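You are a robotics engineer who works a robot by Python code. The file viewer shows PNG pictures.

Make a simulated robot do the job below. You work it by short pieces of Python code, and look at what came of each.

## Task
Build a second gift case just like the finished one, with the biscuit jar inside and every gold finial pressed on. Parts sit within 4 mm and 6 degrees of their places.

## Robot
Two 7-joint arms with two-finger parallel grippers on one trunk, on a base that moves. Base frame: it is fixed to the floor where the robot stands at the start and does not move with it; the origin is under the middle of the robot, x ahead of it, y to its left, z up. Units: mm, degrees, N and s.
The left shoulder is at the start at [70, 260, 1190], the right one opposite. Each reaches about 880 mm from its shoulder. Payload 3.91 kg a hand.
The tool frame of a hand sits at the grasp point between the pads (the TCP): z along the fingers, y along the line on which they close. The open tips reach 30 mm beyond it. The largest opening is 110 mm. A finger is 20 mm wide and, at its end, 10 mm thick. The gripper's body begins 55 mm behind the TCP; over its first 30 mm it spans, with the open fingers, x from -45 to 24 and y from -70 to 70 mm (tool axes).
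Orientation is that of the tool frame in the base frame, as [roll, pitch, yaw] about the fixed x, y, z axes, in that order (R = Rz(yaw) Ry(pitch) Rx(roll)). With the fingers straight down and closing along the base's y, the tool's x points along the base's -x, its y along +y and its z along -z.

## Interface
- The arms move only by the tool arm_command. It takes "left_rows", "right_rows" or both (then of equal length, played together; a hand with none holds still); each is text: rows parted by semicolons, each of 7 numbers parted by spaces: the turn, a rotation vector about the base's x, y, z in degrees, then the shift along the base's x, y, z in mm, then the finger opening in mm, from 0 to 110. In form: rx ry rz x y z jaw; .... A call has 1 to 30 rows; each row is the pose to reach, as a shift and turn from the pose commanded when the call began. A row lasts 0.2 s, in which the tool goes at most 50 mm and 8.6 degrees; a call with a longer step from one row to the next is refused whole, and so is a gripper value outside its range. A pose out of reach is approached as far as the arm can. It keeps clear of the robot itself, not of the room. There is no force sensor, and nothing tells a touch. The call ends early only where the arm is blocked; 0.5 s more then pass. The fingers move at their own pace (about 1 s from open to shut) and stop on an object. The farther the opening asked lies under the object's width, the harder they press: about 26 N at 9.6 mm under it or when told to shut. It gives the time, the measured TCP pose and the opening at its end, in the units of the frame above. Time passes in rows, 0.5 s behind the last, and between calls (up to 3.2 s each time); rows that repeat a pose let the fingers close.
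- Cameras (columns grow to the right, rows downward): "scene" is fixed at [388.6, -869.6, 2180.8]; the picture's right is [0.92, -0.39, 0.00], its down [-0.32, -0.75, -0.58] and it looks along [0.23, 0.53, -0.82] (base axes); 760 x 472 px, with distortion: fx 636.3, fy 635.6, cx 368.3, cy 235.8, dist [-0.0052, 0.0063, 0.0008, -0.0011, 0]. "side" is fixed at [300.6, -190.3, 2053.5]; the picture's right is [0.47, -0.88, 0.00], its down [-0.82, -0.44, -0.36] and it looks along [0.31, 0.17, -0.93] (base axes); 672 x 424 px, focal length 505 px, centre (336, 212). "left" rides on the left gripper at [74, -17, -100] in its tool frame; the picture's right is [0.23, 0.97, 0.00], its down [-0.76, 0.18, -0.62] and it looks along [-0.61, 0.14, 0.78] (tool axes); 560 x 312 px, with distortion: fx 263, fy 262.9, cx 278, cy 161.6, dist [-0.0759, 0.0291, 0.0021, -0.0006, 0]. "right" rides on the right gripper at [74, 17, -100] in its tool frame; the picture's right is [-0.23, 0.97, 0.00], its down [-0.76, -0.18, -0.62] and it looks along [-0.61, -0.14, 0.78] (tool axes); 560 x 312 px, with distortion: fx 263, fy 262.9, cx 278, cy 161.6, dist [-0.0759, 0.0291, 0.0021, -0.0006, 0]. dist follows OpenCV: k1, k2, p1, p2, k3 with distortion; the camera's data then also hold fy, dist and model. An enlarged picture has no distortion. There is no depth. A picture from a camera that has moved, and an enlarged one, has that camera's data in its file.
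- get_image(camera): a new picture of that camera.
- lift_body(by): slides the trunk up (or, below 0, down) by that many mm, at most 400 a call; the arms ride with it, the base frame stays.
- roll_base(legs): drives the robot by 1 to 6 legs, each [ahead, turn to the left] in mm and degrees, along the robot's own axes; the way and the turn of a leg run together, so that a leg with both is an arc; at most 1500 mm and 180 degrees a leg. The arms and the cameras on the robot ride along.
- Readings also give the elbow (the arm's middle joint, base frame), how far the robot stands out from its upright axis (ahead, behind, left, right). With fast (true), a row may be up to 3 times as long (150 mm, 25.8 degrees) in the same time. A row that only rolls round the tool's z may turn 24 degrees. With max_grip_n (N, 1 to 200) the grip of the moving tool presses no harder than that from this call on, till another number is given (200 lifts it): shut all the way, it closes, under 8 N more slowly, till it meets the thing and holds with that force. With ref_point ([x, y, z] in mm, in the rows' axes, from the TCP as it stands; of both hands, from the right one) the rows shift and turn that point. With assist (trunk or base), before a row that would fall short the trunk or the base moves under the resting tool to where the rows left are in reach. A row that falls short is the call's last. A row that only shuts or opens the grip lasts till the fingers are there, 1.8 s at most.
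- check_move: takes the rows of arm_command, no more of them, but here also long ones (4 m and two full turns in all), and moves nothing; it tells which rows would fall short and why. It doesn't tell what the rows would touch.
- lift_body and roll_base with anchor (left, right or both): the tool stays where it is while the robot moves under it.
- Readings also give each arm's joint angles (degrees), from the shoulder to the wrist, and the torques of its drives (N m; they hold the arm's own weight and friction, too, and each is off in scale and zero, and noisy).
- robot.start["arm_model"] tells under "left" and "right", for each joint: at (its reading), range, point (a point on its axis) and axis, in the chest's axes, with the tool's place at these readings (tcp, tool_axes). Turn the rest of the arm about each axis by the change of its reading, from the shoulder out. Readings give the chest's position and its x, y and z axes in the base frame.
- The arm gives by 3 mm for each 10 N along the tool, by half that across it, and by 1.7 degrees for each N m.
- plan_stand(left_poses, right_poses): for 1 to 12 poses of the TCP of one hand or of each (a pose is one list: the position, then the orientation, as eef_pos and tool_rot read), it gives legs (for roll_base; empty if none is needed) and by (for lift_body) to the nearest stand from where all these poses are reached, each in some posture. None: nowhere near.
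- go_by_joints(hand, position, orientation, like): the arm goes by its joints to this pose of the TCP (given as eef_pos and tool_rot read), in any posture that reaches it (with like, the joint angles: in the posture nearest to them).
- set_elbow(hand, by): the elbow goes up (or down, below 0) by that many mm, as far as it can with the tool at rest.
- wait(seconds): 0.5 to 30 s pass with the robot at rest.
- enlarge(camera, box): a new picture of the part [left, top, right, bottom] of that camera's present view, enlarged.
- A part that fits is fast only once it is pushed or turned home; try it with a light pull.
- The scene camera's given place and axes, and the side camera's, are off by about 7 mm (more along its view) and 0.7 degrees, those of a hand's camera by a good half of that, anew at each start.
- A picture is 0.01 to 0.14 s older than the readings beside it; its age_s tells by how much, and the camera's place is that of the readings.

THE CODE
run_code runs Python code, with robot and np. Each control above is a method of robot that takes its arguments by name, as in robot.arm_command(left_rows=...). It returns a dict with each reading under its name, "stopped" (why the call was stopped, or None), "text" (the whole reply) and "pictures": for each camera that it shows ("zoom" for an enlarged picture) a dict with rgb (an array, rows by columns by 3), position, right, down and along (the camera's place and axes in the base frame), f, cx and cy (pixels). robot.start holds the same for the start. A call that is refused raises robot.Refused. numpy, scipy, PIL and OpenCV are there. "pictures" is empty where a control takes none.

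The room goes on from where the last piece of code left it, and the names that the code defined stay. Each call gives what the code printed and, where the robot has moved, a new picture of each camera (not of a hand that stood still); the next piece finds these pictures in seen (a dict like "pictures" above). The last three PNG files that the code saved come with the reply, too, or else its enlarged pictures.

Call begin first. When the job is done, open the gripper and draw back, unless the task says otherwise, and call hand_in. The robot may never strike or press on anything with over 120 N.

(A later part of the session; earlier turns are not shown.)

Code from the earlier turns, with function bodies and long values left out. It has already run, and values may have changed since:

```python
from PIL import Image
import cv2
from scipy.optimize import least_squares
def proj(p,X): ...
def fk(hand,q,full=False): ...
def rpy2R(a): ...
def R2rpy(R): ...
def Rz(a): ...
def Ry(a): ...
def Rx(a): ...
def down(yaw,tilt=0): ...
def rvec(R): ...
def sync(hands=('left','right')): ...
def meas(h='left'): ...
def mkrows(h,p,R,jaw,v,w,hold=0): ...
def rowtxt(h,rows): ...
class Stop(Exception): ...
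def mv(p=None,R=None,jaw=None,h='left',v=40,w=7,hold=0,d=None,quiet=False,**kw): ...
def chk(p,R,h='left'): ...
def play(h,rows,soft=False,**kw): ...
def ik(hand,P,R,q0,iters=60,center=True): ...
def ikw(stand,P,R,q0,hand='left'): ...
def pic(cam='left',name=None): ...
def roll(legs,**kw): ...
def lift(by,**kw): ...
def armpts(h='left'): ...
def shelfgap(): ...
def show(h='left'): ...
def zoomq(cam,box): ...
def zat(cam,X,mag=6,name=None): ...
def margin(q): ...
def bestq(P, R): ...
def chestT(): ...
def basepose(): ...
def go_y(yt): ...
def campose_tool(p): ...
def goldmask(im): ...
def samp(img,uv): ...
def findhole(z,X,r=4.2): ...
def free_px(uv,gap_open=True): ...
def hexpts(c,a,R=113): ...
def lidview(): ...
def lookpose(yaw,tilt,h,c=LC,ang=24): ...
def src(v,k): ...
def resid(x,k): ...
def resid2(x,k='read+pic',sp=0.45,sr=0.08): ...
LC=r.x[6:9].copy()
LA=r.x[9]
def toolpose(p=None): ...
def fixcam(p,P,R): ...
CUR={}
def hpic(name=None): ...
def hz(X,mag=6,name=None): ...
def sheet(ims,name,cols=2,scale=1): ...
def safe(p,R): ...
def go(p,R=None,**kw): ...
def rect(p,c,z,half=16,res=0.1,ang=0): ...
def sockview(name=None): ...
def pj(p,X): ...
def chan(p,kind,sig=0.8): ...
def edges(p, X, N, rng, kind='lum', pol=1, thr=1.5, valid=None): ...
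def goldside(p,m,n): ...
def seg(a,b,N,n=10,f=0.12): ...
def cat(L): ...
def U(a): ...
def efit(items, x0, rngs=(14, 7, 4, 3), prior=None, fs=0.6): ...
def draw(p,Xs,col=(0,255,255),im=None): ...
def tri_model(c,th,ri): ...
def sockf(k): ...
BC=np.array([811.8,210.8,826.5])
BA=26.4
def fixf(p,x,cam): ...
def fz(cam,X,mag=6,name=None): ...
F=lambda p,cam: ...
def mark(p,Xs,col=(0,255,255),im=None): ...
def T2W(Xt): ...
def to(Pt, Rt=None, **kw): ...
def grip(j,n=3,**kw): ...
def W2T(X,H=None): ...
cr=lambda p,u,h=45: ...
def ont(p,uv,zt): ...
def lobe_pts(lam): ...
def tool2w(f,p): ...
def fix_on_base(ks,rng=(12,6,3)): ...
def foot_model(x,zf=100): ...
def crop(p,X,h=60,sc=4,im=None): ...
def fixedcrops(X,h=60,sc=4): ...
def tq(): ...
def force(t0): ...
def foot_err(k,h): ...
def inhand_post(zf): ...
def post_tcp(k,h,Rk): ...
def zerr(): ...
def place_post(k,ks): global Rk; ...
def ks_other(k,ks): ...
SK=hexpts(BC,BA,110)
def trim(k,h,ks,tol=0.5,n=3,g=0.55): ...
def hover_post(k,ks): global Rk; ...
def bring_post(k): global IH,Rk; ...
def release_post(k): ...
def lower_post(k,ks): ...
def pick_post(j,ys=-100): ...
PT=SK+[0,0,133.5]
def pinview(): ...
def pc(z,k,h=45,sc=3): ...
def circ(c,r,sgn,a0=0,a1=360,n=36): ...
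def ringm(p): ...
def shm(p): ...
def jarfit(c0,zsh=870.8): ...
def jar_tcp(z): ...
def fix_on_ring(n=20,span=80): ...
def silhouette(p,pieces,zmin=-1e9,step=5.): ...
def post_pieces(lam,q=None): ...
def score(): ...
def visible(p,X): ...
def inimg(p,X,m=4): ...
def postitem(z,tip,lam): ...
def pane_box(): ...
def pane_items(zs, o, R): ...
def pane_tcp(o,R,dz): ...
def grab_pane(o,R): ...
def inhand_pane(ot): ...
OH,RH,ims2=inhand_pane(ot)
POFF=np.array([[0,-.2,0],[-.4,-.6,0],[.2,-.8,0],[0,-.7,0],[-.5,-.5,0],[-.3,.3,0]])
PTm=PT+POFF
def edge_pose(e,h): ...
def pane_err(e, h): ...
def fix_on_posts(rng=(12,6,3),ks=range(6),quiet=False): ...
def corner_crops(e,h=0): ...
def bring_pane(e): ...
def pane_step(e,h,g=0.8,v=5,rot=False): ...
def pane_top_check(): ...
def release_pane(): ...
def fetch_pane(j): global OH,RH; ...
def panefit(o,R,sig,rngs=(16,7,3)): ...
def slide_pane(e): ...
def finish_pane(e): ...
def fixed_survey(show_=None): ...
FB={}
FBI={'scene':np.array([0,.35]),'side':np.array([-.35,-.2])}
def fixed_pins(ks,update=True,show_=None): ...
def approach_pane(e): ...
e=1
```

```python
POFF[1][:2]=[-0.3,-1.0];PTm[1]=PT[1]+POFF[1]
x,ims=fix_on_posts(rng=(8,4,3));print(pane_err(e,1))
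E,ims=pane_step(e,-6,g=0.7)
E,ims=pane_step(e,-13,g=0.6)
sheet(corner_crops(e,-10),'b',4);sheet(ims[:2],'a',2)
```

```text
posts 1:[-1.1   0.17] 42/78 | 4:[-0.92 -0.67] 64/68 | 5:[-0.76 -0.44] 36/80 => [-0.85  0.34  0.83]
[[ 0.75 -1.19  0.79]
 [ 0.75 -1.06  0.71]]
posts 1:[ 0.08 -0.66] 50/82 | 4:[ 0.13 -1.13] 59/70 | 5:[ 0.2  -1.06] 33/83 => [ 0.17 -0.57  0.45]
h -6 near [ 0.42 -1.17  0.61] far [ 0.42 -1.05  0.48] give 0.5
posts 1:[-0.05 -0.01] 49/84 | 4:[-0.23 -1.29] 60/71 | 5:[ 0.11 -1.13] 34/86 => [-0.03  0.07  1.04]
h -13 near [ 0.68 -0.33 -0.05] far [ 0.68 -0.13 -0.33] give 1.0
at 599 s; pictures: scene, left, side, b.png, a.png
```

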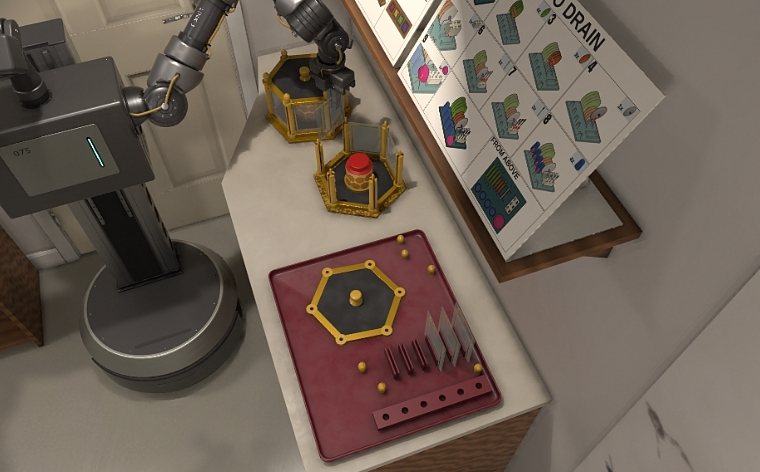

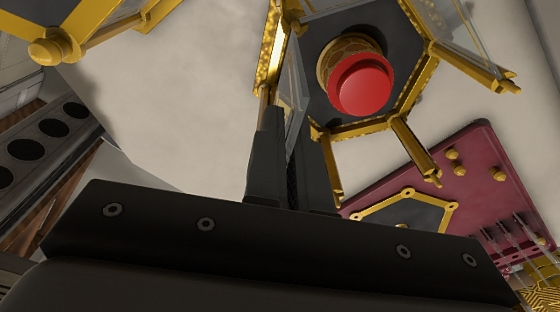

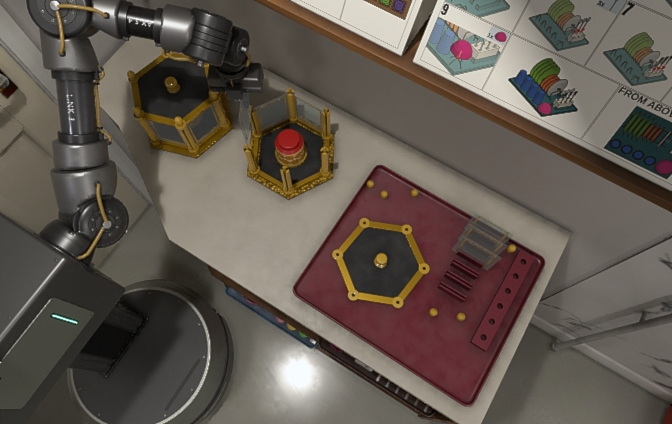

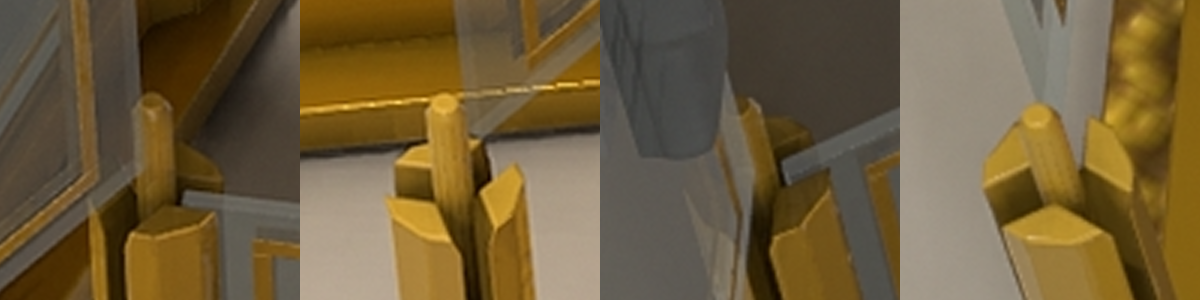

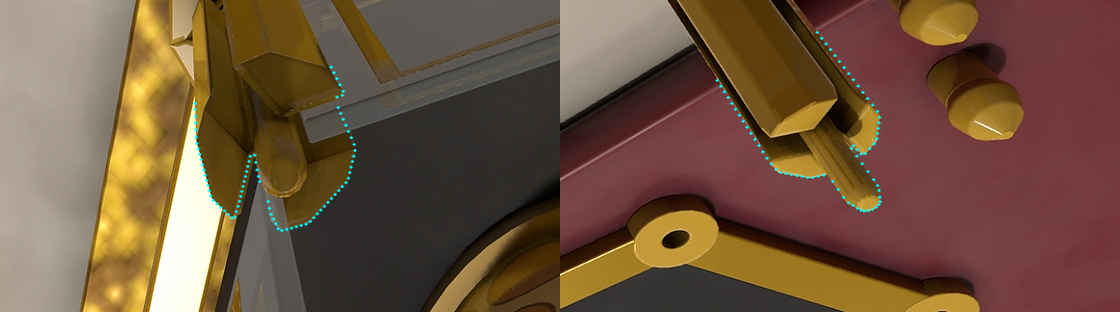

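```python
finish_pane(e)
Image.open('b.png').save('c.png')
fetch_pane(3)
def approach_pane(e):
    bring_pane(e)
    i0=fixed_pins([e,(e+1)%6],update=False)
    x,ims=fix_on_posts();print(pane_err(e,16))
    E,ims=pane_step(e,3,rot=True,g=0.7)
    if np.abs(E[:,0]).max()>1.3 or np.abs(E[:,1]).max()>2: E,ims=pane_step(e,1,g=0.5)
    if np.abs(E[:,0]).max()<1.6 and np.abs(E[:,1]).max()<2.2:
        E,ims=pane_step(e,-6,g=0.6)
        E,ims=pane_step(e,-13,g=0.6)
    sheet(i0+corner_crops(e,-10),'b',4);sheet(ims[:2],'a',2)
    return E
e=2
E=approach_pane(e)
```

```text
h -22 [ 0.29 -0.33 -0.58] give -2.1
h -31 [-0.1  -0.5  -0.03] give -0.5
h -56 [ 0.14  0.15 -0.12] give 0.8
h -86 [-0.5  -0.34  0.22] give 0.5
h -116 [-0.11 -0.87 -0.33] give -0.7
h -128 [-0.45  0.3  -0.13] give -0.2
bottom [0.33 0.68 1.96] give -1.0
bottom [-0.54 -0.44  0.23] give 1.1
bottom [-0.89 -0.44 -1.47] give 2.0
bottom [-0.9  -0.35 -1.47] give 5.0
t=614.3 left p=[ 782.9  300.8 1032.9] err=[-0.71 -0.15  0.42] rerr=[ 0.04 -0.11  0.12] gap=15.5 q=[ 36 139 -54 114 -67  32  23] el=[ 657  510 1349] cz=1121.4 shelf=[56, 63]
roll [98.8, -30.1, -93.8] None [444.0, 284.0, 706.0, 477.0]
pane [-1.05 -0.33  0.   -0.31 -0.69  0.  ] {'n': 125, 'tot': 170, 'med': 0.04, 'inl': 116}
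pane [ 0.4   0.47  0.01 -0.1  -0.08  0.  ] {'n': 110, 'tot': 154, 'med': 0.06, 'inl': 101}
pane [-0.78 -0.1   0.    0.34  0.6   0.  ] {'n': 96, 'tot': 121, 'med': 0.07, 'inl': 89}
pane in tool before closing [-14.15   0.38 -10.4 ] [ 0.23 -0.34  0.02]
t=624.8 left p=[ 767.5 -321.2  908.7] err=[-0.37  0.37 -0.49] rerr=[-0.07  0.04  0.06] gap=2.1 q=[ 22 116 -46 104 -64  18  92] el=[ 705 -107 1260] cz=1120.4 shelf=[67, 87]
t=628.0 left p=[ 769.5 -320.4 1049.3] err=[1.63 1.17 0.11] rerr=[-0.07  0.04  0.06] gap=2.1 q=[ 15 131 -34  99 -69  36  87] el=[ 651 -100 1354] cz=1120.4 shelf=[36, 46]
pane [-0.16 -0.09  0.   -0.06 -0.31 -0.02] {'n': 117, 'tot': 117, 'med': 0.08, 'inl': 112}
in hand [-14.31  -0.09 -10.4 ] [-0.06 -0.31 -0.02]
roll [133.6, 459.0, -93.5] None [440.0, 284.0, 677.0, 477.0]
t=636.0 left p=[ 717.8  228.9 1079.3] err=[-0.23 -1.48 -0.68] rerr=[-0.    0.04 -0.22] gap=2.1 q=[ 30 138 -34 120 -73  38  99] el=[ 658  466 1369] cz=1120.0 shelf=[50, 61]
pin 2 [[0.67, -1.04], [0.44, -0.41]] [0.   0.96] was [ 0.5  -0.75]
pin 3 [[0.09, -0.97], [0.22, -0.51]] [0.98 1.  ] was [ 0.  -0.7]
posts 0:[0.72 0.27] 46/81 | 2:[0.17 0.62] 29/73 | 5:[0.14 0.55] 39/66 => [0.14 0.56 0.04]
[[-2.13  0.42 -1.1 ]
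 [-2.13  0.14 -1.06]]
posts 0:[0.9 0.1] 48/84 | 2:[0.44 0.46] 31/77 | 5:[0.27 0.4 ] 40/67 => [ 0.4   0.36 -0.02]
h 3 near [-0.37  0.24 -0.88] far [-0.37 -0.05 -0.91] give -2.1
posts 0:[ 0.1  -0.92] 46/85 | 2:[ 0.13 -0.63] 28/80 | 5:[-0.44 -0.41] 40/69 => [ 0.15 -0.81 -0.46]
h -6 near [-0.67  0.55  0.07] far [-0.67  0.26  0.11] give -1.9
posts 0:[ 0.46 -0.21] 48/86 | 2:[-0.19  0.03] 32/85 | 5:[-0.06  0.  ] 44/71 => [-0.19  0.08  0.17]
h -13 near [-0.67 -0.14  0.43] far [-0.67 -0.26  0.42] give -1.2
at 639 s; pictures: scene, right, left, side, c.png, b.png, a.png
```

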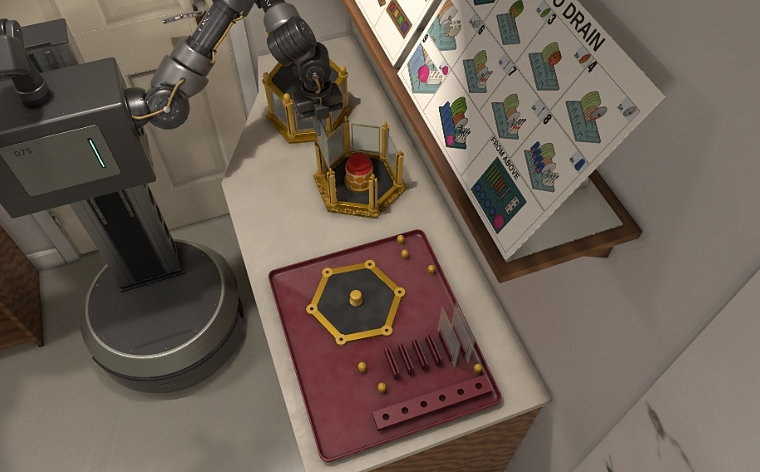

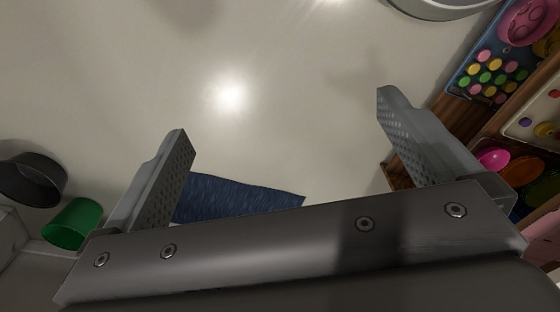

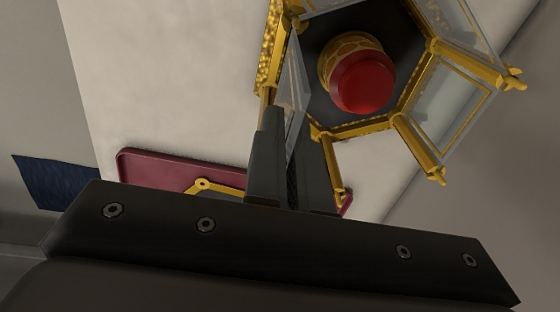

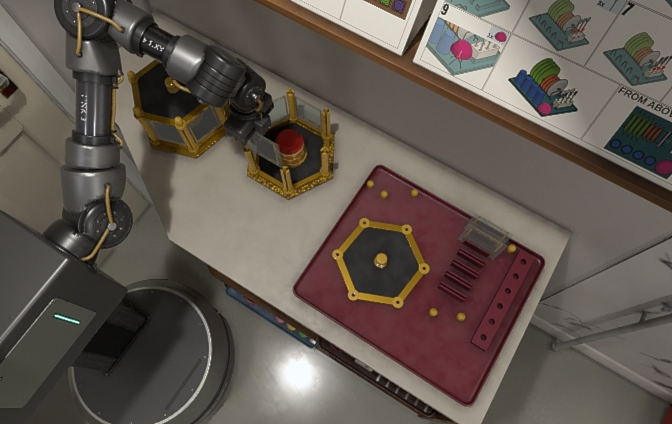

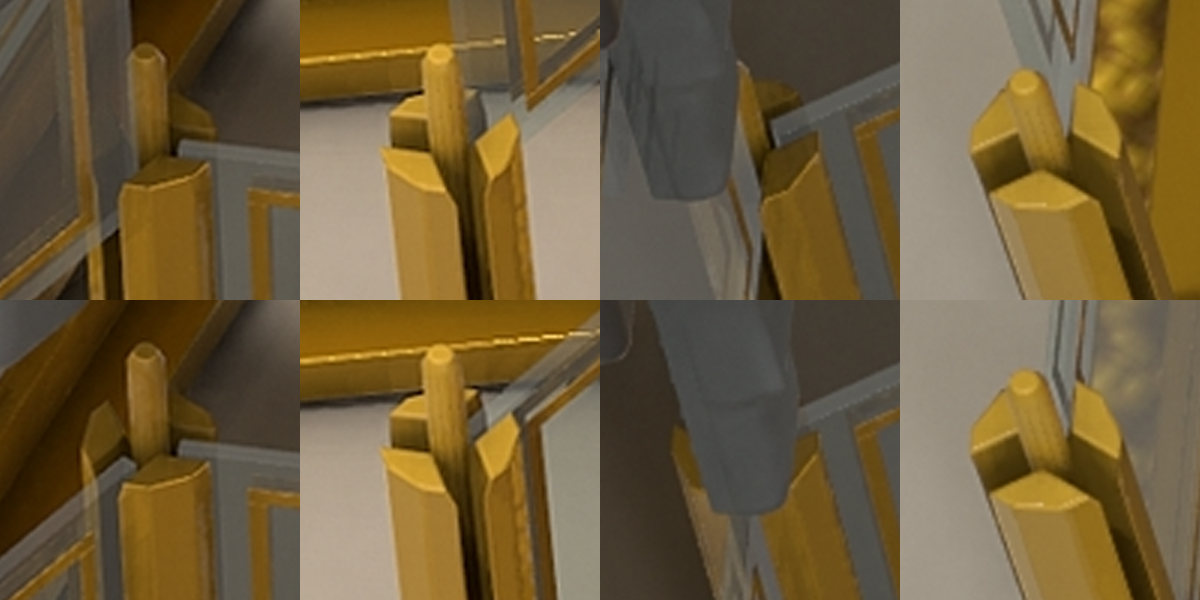

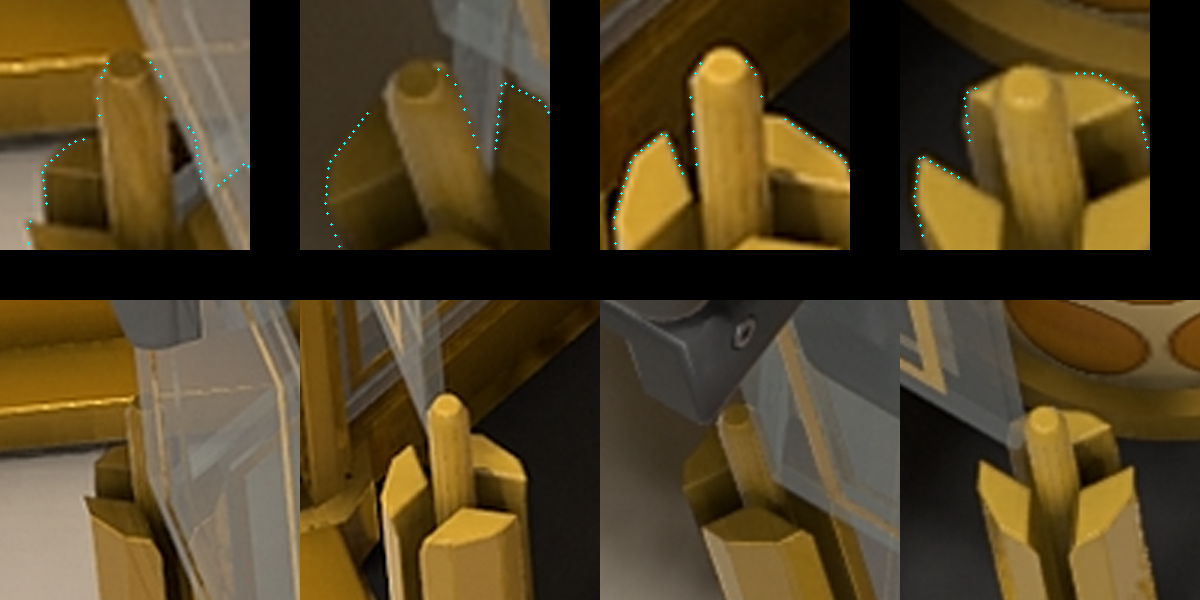

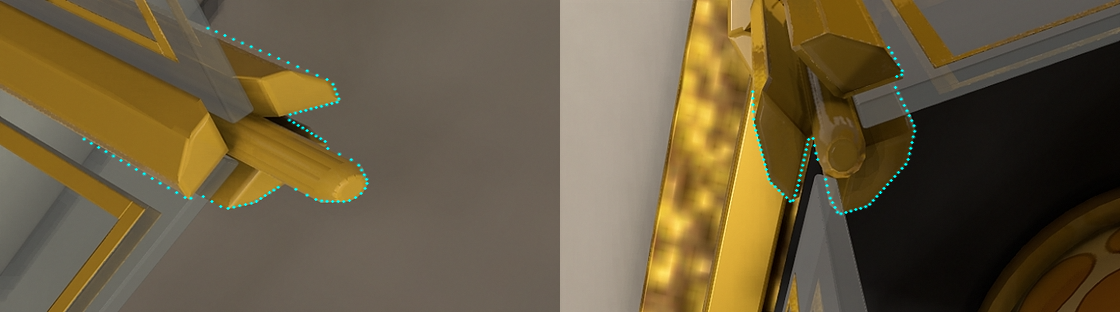

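```python
finish_pane(e)
Image.open('b.png').save('c.png')
fetch_pane(4)
e=4
E=approach_pane(e)
```

```text
h -22 [0.3  1.1  1.48] give 0.9
h -31 [ 0.87 -0.31  0.38] give 0.3
h -56 [-0.91  0.44  1.26] give -0.2
h -86 [-0.    0.19  0.34] give -0.6
h -116 [ 0.79 -0.75  0.86] give -0.6
h -128 [-0.14 -0.04  0.83] give 0.5
bottom [-0.51  0.06  2.89] give -0.6
bottom [-1.26 -0.05  0.02] give -0.7
bottom [-0.5  -0.52 -0.39] give 2.2
bottom [-0.61 -0.57 -0.41] give 5.1
t=654.6 left p=[ 717.7  231.1 1032.6] err=[ 0.11 -1.56 -0.27] rerr=[ 0.27 -0.18 -0.23] gap=15.6 q=[ 33 134 -38 124 -71  30 103] el=[ 679  468 1342] cz=1119.5 shelf=[38, 58]
roll [98.3, -36.2, -94.0] None [444.0, 284.0, 708.0, 477.0]
pane [-1.    0.28  0.01  0.01 -0.    0.  ] {'n': 145, 'tot': 175, 'med': 0.09, 'inl': 145}
pane [-0.15  0.49  0.01 -0.05 -0.03  0.  ] {'n': 124, 'tot': 152, 'med': 0.09, 'inl': 119}
pane [ 0.09 -1.02  0.   -0.4  -0.74  0.  ] {'n': 81, 'tot': 118, 'med': 0.04, 'inl': 80}
pane in tool before closing [-15.3    0.58  -9.17] [-0.28 -0.52 -0.13]
t=665.3 left p=[ 801.3 -323.2  909.4] err=[-0.14  0.39 -0.31] rerr=[ 0.08 -0.3  -0.22] gap=2.3 q=[ 23 115 -48  96 -64  20  84] el=[ 709 -118 1258] cz=1119.6 shelf=[72, 92]
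t=668.7 left p=[ 801.8 -322.3 1049.4] err=[ 0.36  1.29 -0.31] rerr=[ 0.08 -0.3  -0.22] gap=2.3 q=[ 13 129 -37  90 -70  38  79] el=[ 657 -117 1343] cz=1119.2 shelf=[35, 42]
pane [ 0.27 -0.09  0.   -0.05 -0.34 -0.05] {'n': 118, 'tot': 118, 'med': 0.08, 'inl': 115}
in hand [-15.03  -0.09  -9.17] [-0.05 -0.34 -0.05]
roll [129.2, 464.7, -93.9] None [439.0, 284.0, 702.0, 477.0]
t=677.0 left p=[ 868.6  129.7 1081.1] err=[ 1.32 -2.37 -0.12] rerr=[0.25 0.06 0.03] gap=2.3 q=[ -7 133 -32  73 -64  52  16] el=[ 670  304 1359] cz=1120.3 shelf=[33, 19]
pin 4 [[-0.5, -0.5], [-0.22, -0.09]] [0.87 0.67] was [-0.5 -0.5]
pin 5 [[-0.81, -0.5], [-0.31, 0.34]] [0.88 0.72] was [-0.3  0.3]
posts 2:[-0.48 -0.38] 51/79 | 3:[-0.33 -0.64] 58/72 | 5:[-0.82 -0.52] 21/71 => [-0.21 -0.53  0.23]
[[ 0.72  2.2  -0.74]
 [ 0.72  2.27 -0.84]]
posts 2:[0.29 0.28] 52/81 | 3:[0.4 0.5] 59/74 | 5:[-0.22  0.7 ] 22/74 => [-0.25  0.5  -0.6 ]
h 3 near [-0.13  1.6  -0.92] far [-0.13  1.67 -0.89] give -1.9
posts 2:[-1.04  1.29] 51/82 | 3:[-1.2   1.01] 46/64 | 5:[0.06 0.74] 15/79 => [-0.51  1.05  0.56]
h -6 near [-1.04  1.37  0.38] far [-1.04  1.32  0.29] give -0.3
posts 2:[-1.31  0.64] 53/85 | 5:[ 0.04 -0.11] 14/85 => [-1.31  0.64  0.  ]
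h -13 near [-0.03  0.43  0.91] far [-0.03  0.38  0.77] give -0.3
at 680 s; pictures: scene, right, left, side, c.png, b.png, a.png
```

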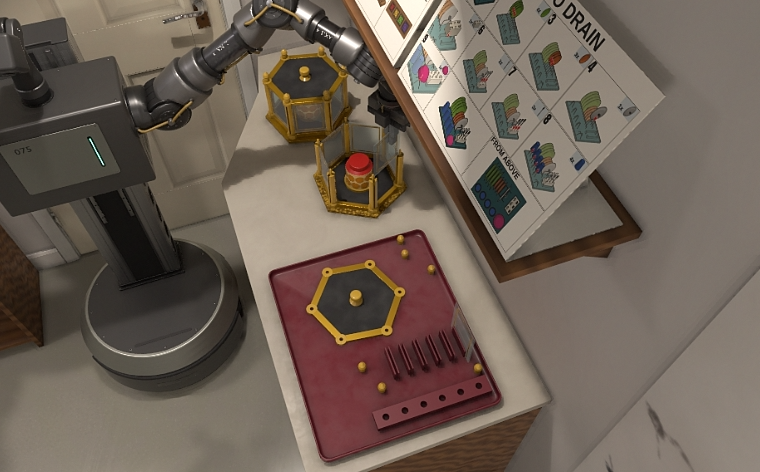

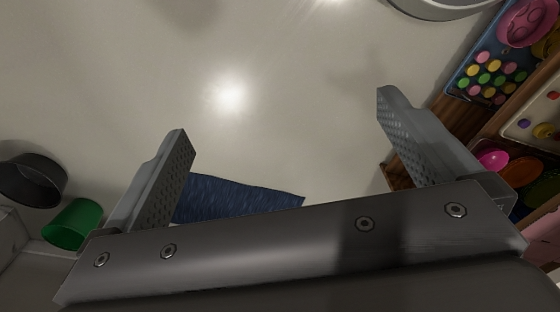

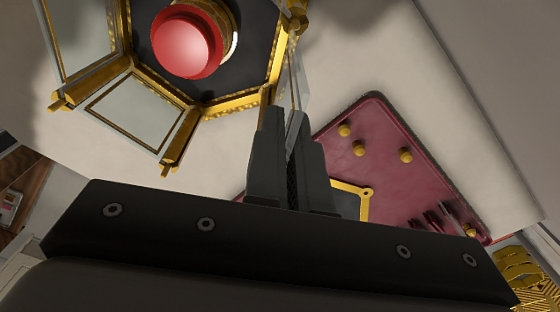

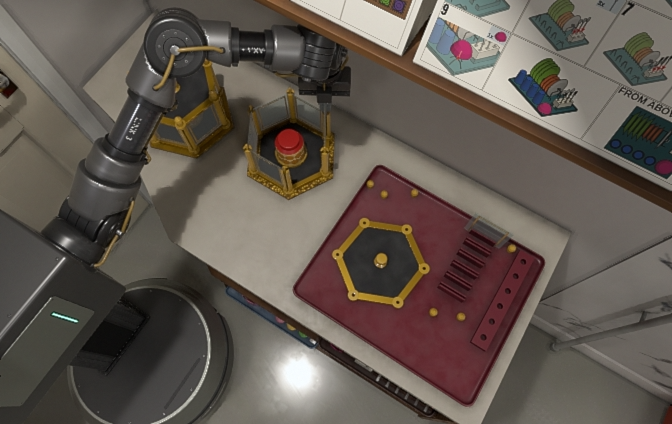

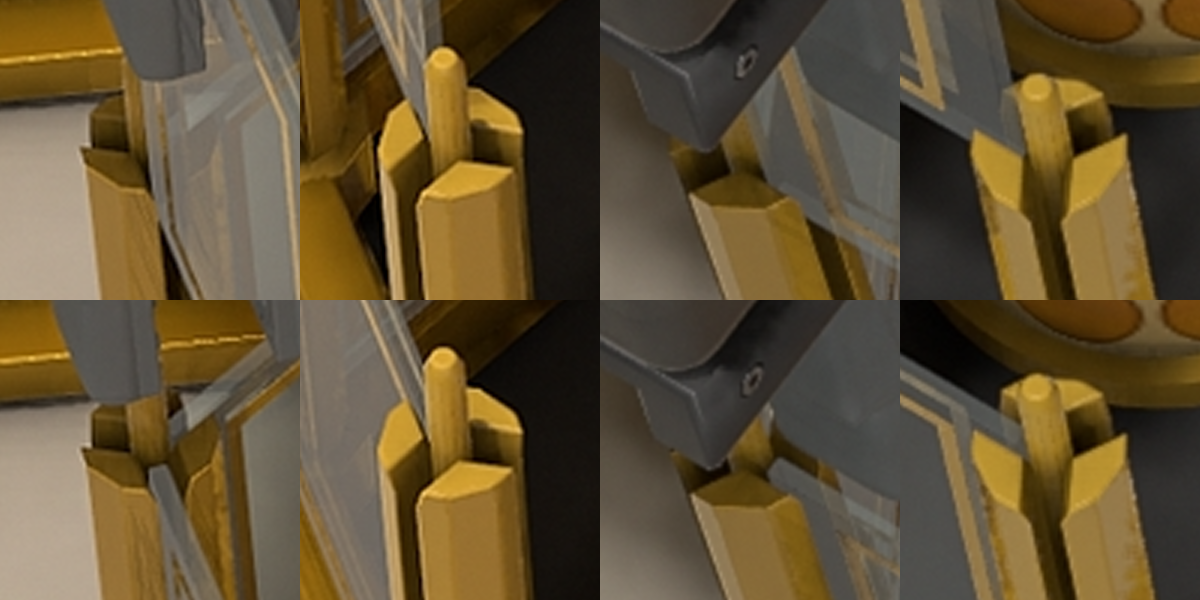

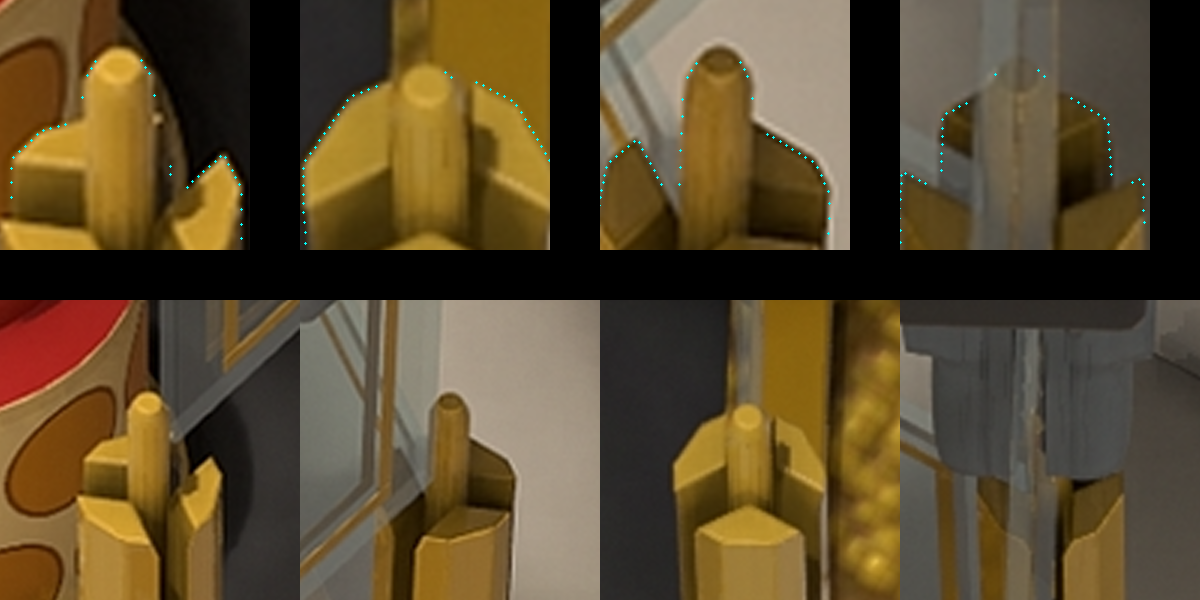

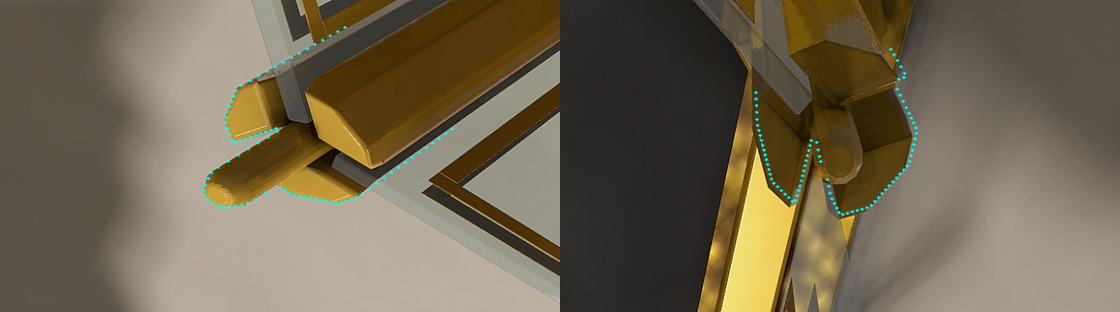

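```python
finish_pane(e)
Image.open('b.png').save('c.png')
fetch_pane(5)
e=3
E=approach_pane(e)
```

```text
h -22 [-0.48 -0.82 -1.06] give -2.4
h -31 [ 0.36 -1.05 -0.42] give -0.2
h -56 [-0.73 -1.52 -0.13] give 0.4
h -86 [-1.09  0.13 -0.13] give 0.7
h -116 [ 0.51 -0.95  0.07] give 0.5
h -128 [ 0.11 -0.08 -0.1 ] give 0.2
bottom [-0.25  0.92  2.25] give -0.8
bottom [-0.34  0.27 -0.31] give -0.6
bottom [-0.36  0.31 -0.3 ] give 2.4
bottom [-0.16  0.55 -0.92] give 5.4
t=695.6 left p=[ 868.3  131.1 1033.5] err=[ 1.44 -3.41 -0.08] rerr=[-0.05  0.21  0.05] gap=15.6 q=[ -4 127 -31  78 -63  44  20] el=[ 692  315 1335] cz=1119.8 shelf=[25, 39]
roll [98.8, -21.0, -93.7] None [442.0, 284.0, 709.0, 477.0]
pane [-0.97 -0.12  0.   -0.01  0.07  0.  ] {'n': 149, 'tot': 178, 'med': 0.08, 'inl': 149}
pane [ 0.24 -0.52  0.01 -0.06 -0.14  0.  ] {'n': 120, 'tot': 150, 'med': 0.06, 'inl': 120}
pane [-0.64  0.7   0.   -0.02 -0.    0.  ] {'n': 92, 'tot': 117, 'med': 0.05, 'inl': 91}
pane in tool before closing [-15.62   0.75  -9.76] [-0.2   0.02 -0.01]
t=705.9 left p=[ 834.6 -324.9  910.1] err=[-0.84 -0.19 -0.88] rerr=[-0.09  0.18 -0.06] gap=2.0 q=[ 13 113 -42  85 -64  24  79] el=[ 706 -128 1253] cz=1120.8 shelf=[75, 95]
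t=709.0 left p=[ 834.6 -325.7 1051. ] err=[-0.84 -0.99  0.02] rerr=[-0.09  0.18 -0.06] gap=2.0 q=[  4 128 -35  80 -67  43  74] el=[ 663 -140 1341] cz=1120.4 shelf=[33, 37]
pane [-0.29 -0.08  0.   -0.05 -0.   -0.05] {'n': 116, 'tot': 116, 'med': 0.08, 'inl': 112}
in hand [-15.92  -0.08  -9.76] [-0.05 -0.   -0.05]
roll [126.1, 459.2, -93.6] None [443.0, 284.0, 714.0, 477.0]
t=718.4 left p=[ 773.9  120.4 1081.2] err=[ 1.86 -1.56  0.65] rerr=[ 0.04 -0.03 -0.29] gap=2.0 q=[  3 137 -27  97 -62  43 -25] el=[ 650  340 1389] cz=1120.0 shelf=[45, 33]
pin 3 [[0.05, -0.98], [0.07, -0.65]] [1.   0.96] was [ 0.  -0.7]
pin 4 [[-0.09, -0.77], [-0.02, -0.23]] [0.53 0.62] was [-0.5 -0.5]
posts 1:[-0.02  0.31] 13/78 | 2:[0.12 0.36] 51/72 | 4:[0.07 0.59] 31/71 => [-0.03  0.6  -0.3 ]
[[2.38 0.66 0.48]
 [2.38 0.17 0.47]]
posts 1:[-0.19  1.01] 21/81 | 2:[-0.44  0.92] 50/73 | 4:[-0.2   0.62] 34/75 => [-0.15  0.6   0.38]
h 3 near [0.64 0.87 0.01] far [ 0.64  0.6  -0.04] give 1.6
posts 1:[ 0.15 -0.3 ] 23/84 | 2:[ 0.33 -0.51] 36/59 | 4:[ 0.61 -0.21] 36/79 => [ 0.16 -0.19 -0.28]
h -6 near [ 0.31 -0.08 -0.79] far [ 0.31 -0.08 -0.83] give 0.3
posts 1:[-0.52 -0.49] 25/87 | 4:[0.06 0.35] 35/83 => [-0.34  0.44 -1.38]
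h -13 near [-0.42  0.6   0.86] far [-0.42  0.49  0.82] give -0.8
at 721 s; pictures: scene, right, left, side, c.png, b.png, a.png
```

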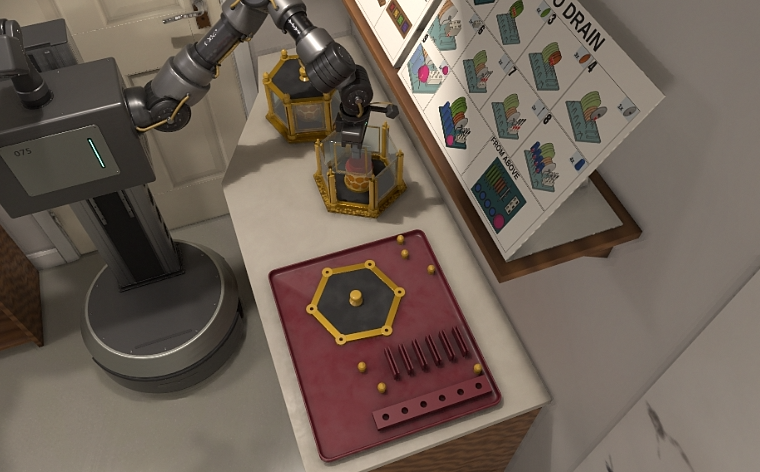

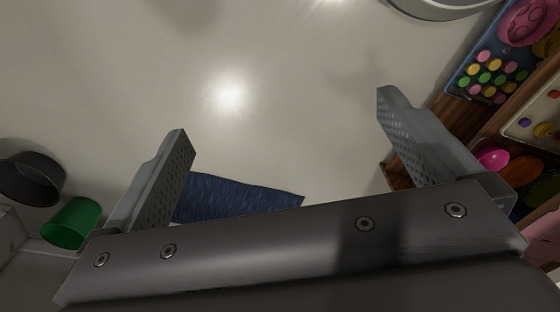

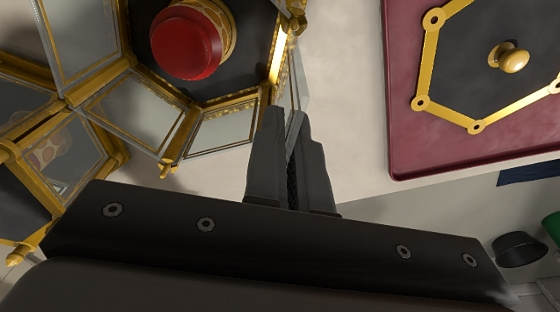

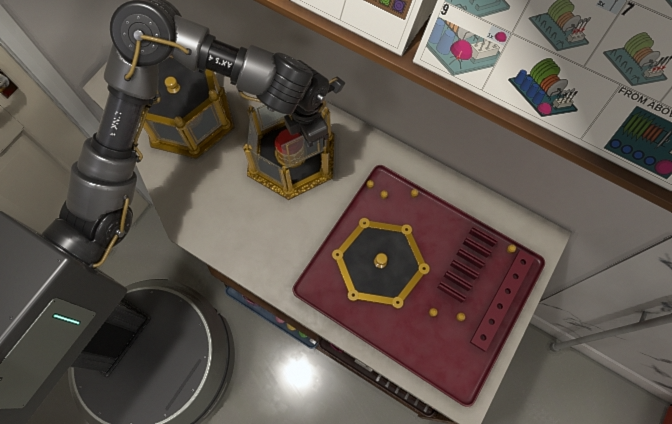

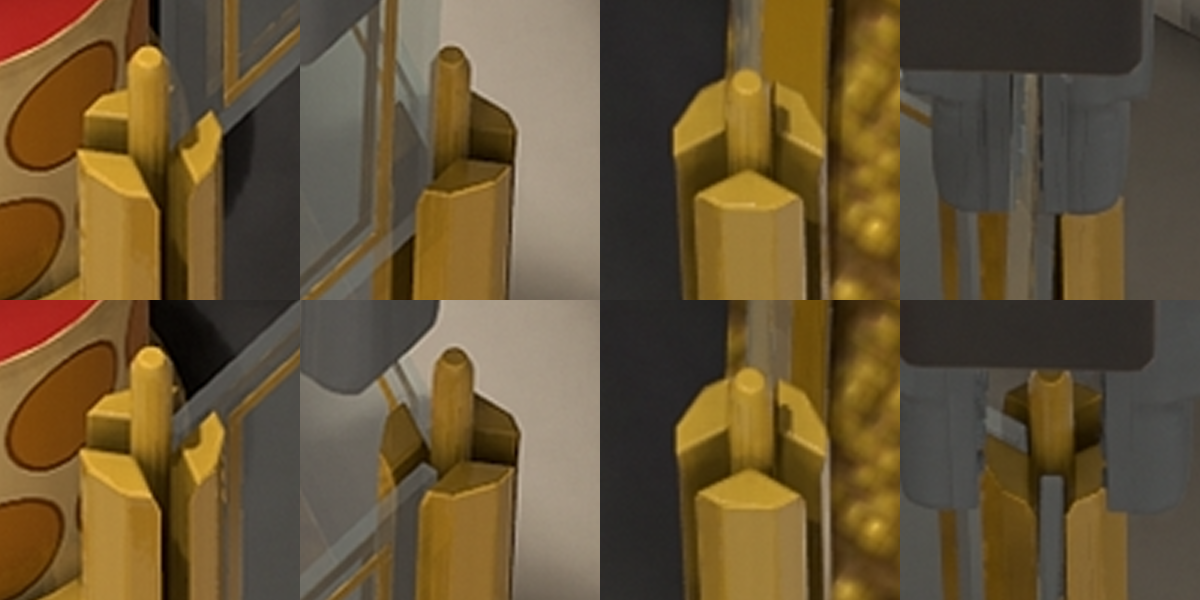

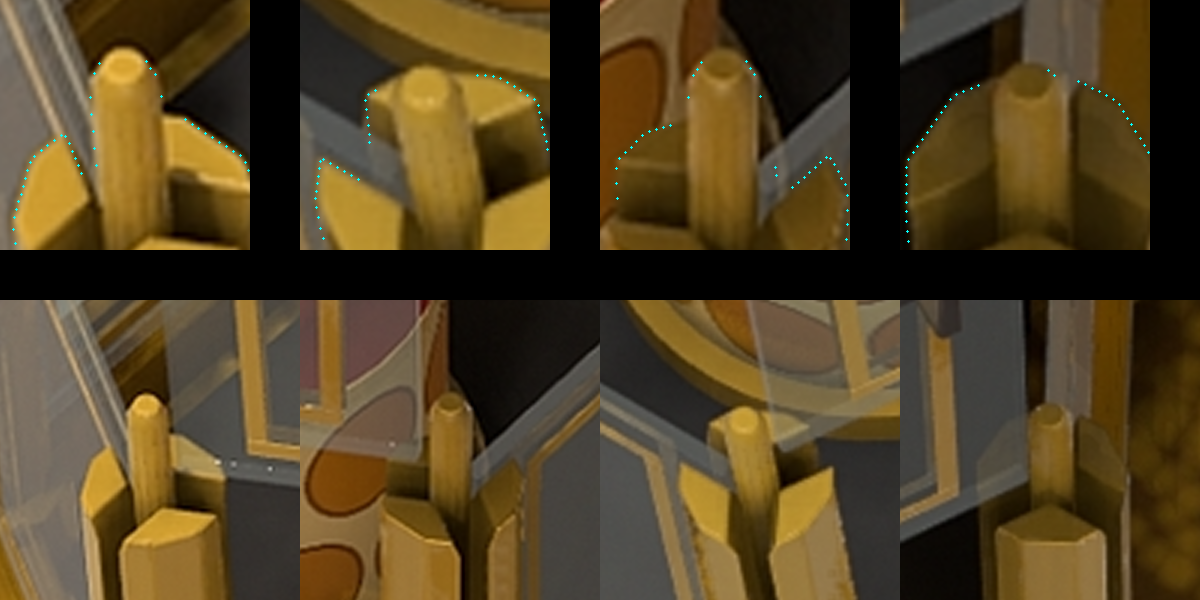

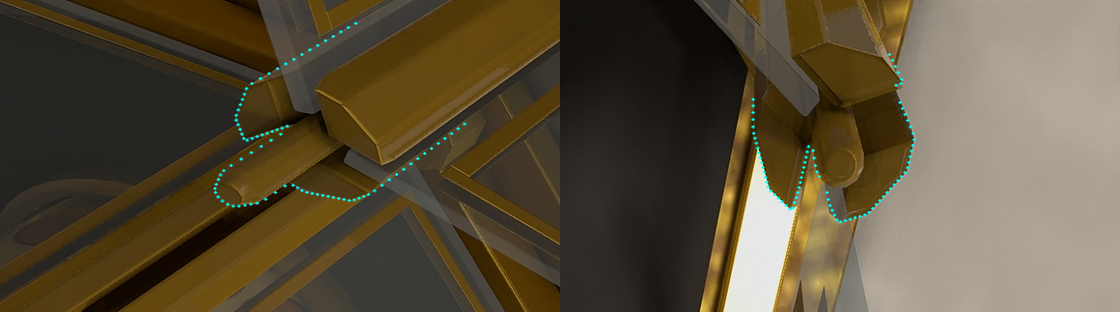

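```python
finish_pane(e)
go([815,240,1065],down(-184),jaw=110,quiet=True)
fixed_pins(range(6),update=False,show_='a')
fz('scene',BC+[0,0,65],4.6,'c')
```

```text
h -22 [-1.18 -0.36  1.4 ] give 2.0
h -31 [-0.08  0.87  0.81] give 0.0
h -56 [-0.12 -1.21  0.16] give -0.4
h -86 [-0.21  0.76 -1.03] give -1.6
h -116 [-0.35 -0.13  0.39] give 0.1
h -128 [-0.33 -0.61 -1.05] give -1.1
bottom [-0.01 -0.8   1.61] give -1.7
bottom [ 1.37 -1.65 -0.02] give 0.4
bottom [ 0.91 -1.55 -0.34] give 3.3
t=737.4 left p=[ 771.8  122.6 1035. ] err=[ 0.27 -1.02  0.11] rerr=[-0.16  0.22 -0.29] gap=15.7 q=[  5 131 -28 101 -60  36 -22] el=[ 679  351 1360] cz=1120.5 shelf=[27, 43]
pin 0 [[0.01, -1.23], [0.59, -0.31]] [0.88 0.  ] was [ 0.  -0.2]
pin 1 [[-0.21, -1.39], [0.12, -0.22]] [0.84 0.78] was [-0.3 -1. ]
pin 2 [[0.56, -1.15], [0.63, -0.44]] [0.72 0.95] was [ 0.5  -0.75]
pin 3 [[0.44, -0.37], [0.33, 0.04]] [0.94 0.89] was [ 0.  -0.7]
pin 4 [[0.06, -0.5], [0.33, -0.02]] [0.84 0.96] was [-0.5 -0.5]
pin 5 [[-0.47, -0.38], [0.1, 0.33]] [1.   0.91] was [-0.3  0.3]
at 739 s; pictures: scene, left, side, b.png, a.png, c.png
```

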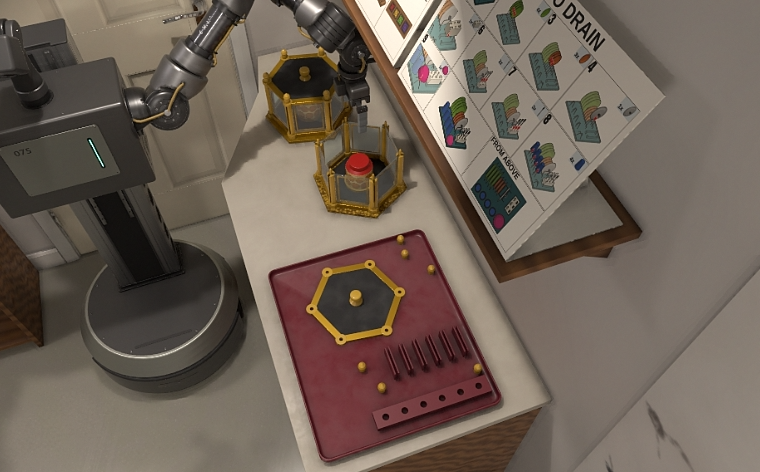

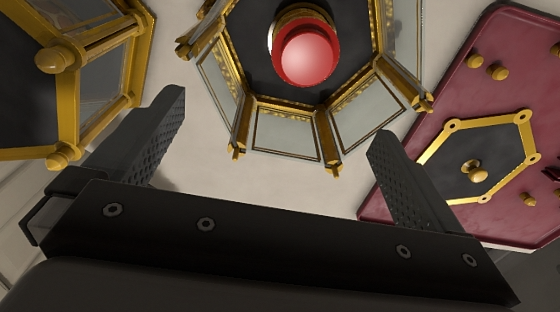

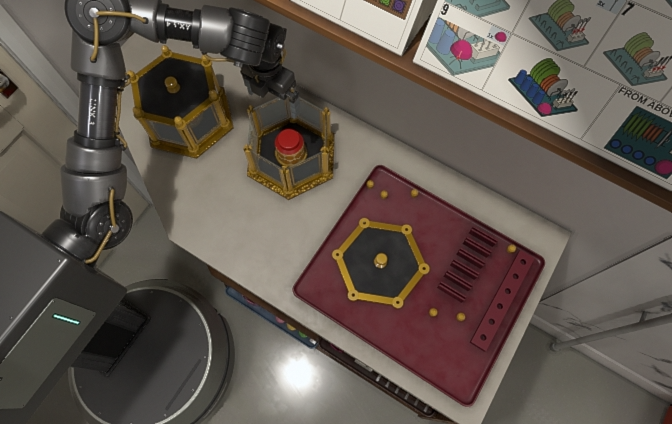

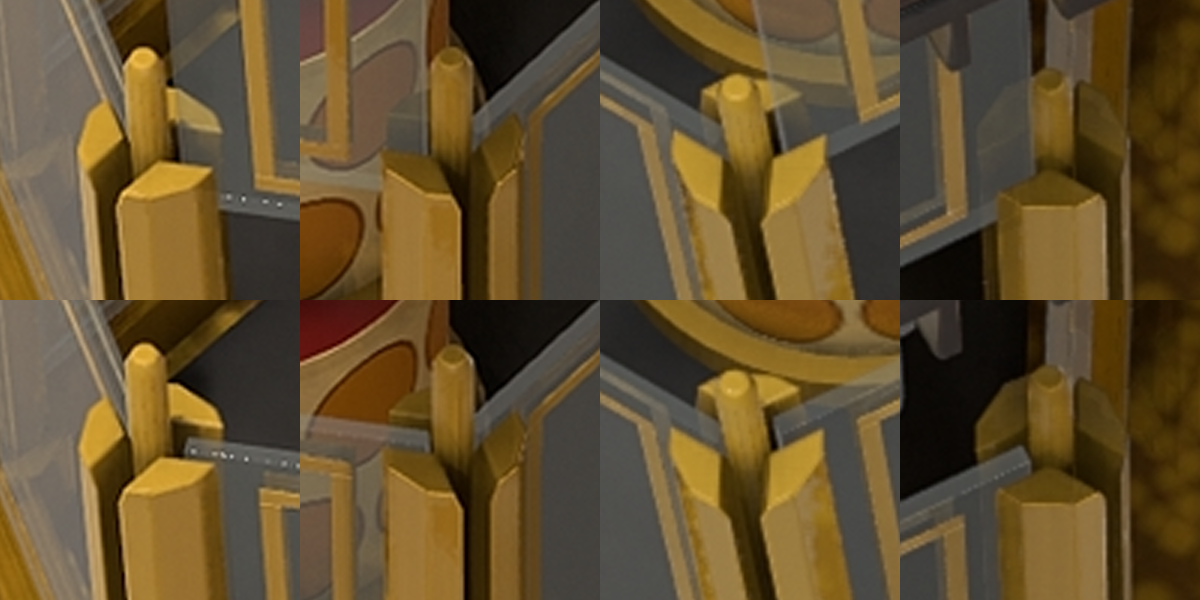

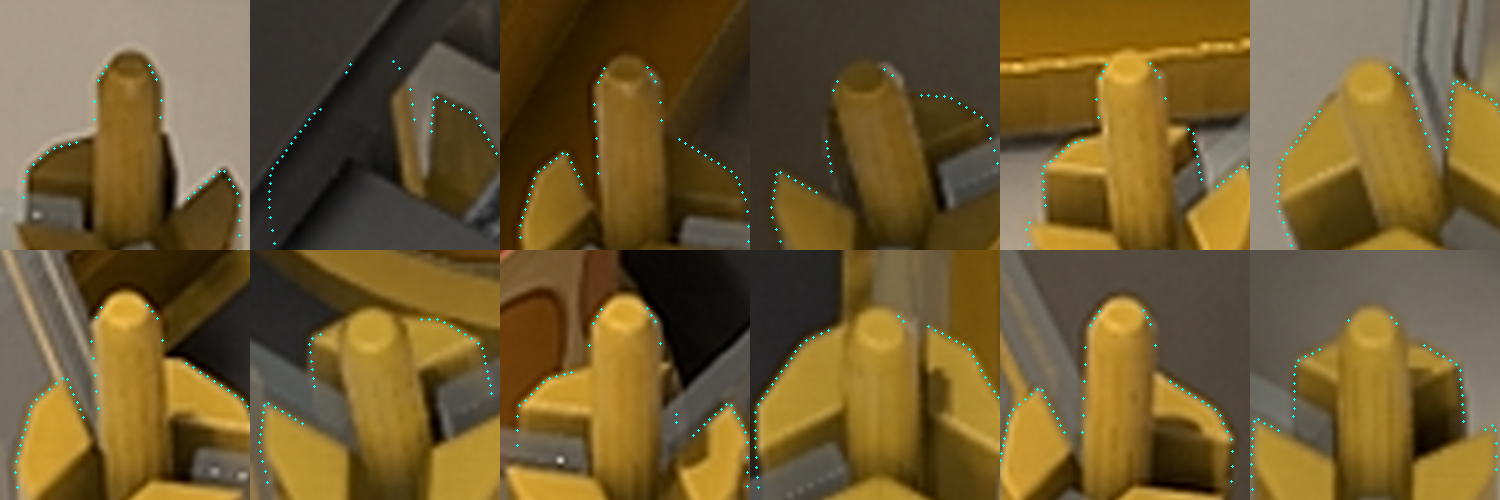

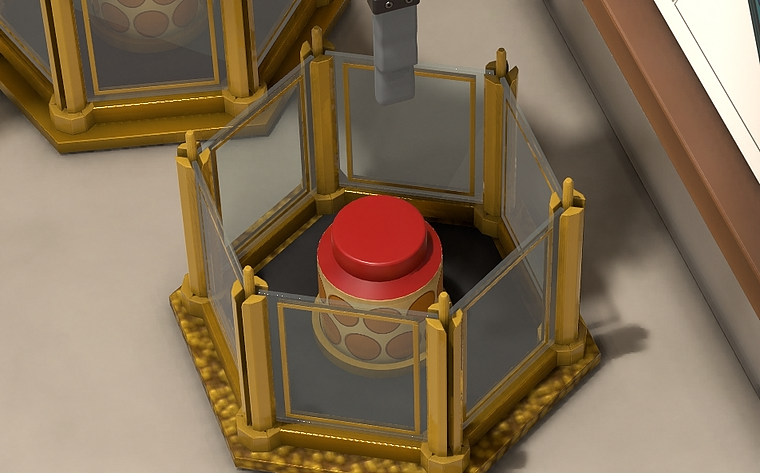

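```python
POFF[:]=[[.2,-.8,0],[-.05,-.8,0],[.6,-.8,0],[.4,-.2,0],[.2,-.3,0],[-.2,0,0]];PTm=PT+POFF
p=CUR['p']
for off in (0,15,30,45):
    print(off,[tuple(np.round(proj(p,T2W(110*U(a+off)+[0,0,36]))[0]).astype(int).tolist()) for a in range(0,360,60)])
go([760,basepose()[1]-290,1045],down(-124),quiet=True)
go_y(170)
def lid_obs(H):
    p=hpic();obs=[];ims=[]
    for k,X in enumerate(H):
        uv=proj(p,X)[0]
        if not(10<uv[0]<550 and 10<uv[1]<300) or not visible(p,X[None]+[[0,0,0],[5,0,0],[-5,0,0],[0,5,0],[0,-5,0]]).all(): continue
        z=hz(X,6);f=findhole(z,X,4.9)
        if f is not None: obs.append((k,z,f[0]));im=z['rgb'].copy();cv2.drawMarker(im,tuple(np.round(f[0]).astype(int).tolist()),(0,255,255),cv2.MARKER_CROSS,9,1);ims.append(im)
    return obs,ims
LY=-116.2
KV=[]
for yaw,tilt in [(-116,0),(-200,12)]:
    P,R=lookpose(yaw,tilt,270,LC,27);go(P,R,hold=1)
    obs,ims=lid_obs(hexpts(LC,LA,110))
    r=least_squares(lambda x:np.concatenate([pj(z,hexpts(np.r_[x[:2],LC[2]],x[2],110)[k])[0]-uv for k,z,uv in obs]),[*LC[:2],LA]);print(len(obs),r.x,np.abs(r.fun).max())
    KV.append(hz(LC+[0,0,12],6))
sheet(KV,'a',2,1.5)
```

```text
0 [(356, -146), (478, 67), (385, 203), (252, 228), (129, 159), (102, -33)]
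15 [(421, -104), (464, 113), (352, 218), (219, 220), (106, 123), (138, -91)]
30 [(462, -48), (442, 151), (319, 227), (187, 207), (91, 78), (199, -138)]
45 [(479, 12), (415, 181), (286, 230), (157, 186), (88, 26), (276, -158)]
roll [111.6, 174.9, -93.5] None [443.0, 284.0, 714.0, 477.0]
t=744.9 left p=[697.6 -89.9 984.2] err=[-0.05 -0.97  1.36] rerr=[-0.18 -0.36 -0.  ] gap=110.1 q=[ 27 128 -40 124 -65  23  86] el=[ 683  142 1325] cz=1120.0 shelf=[36, 56]
4 [ 655.08 -139.09  -71.28] 0.5897384580184166
t=747.9 left p=[ 767.3 -198.1 1000.6] err=[ 0.71 -0.59  0.19] rerr=[ 0.25  0.12 -0.04] gap=110.1 q=[-13 129 -26  85 -54  53 -13] el=[ 665  -12 1335] cz=1119.9 shelf=[39, 56]
4 [ 655.1  -137.91  -71.31] 0.5466478431441715
at 748 s; pictures: scene, right, left, side, a.png
```

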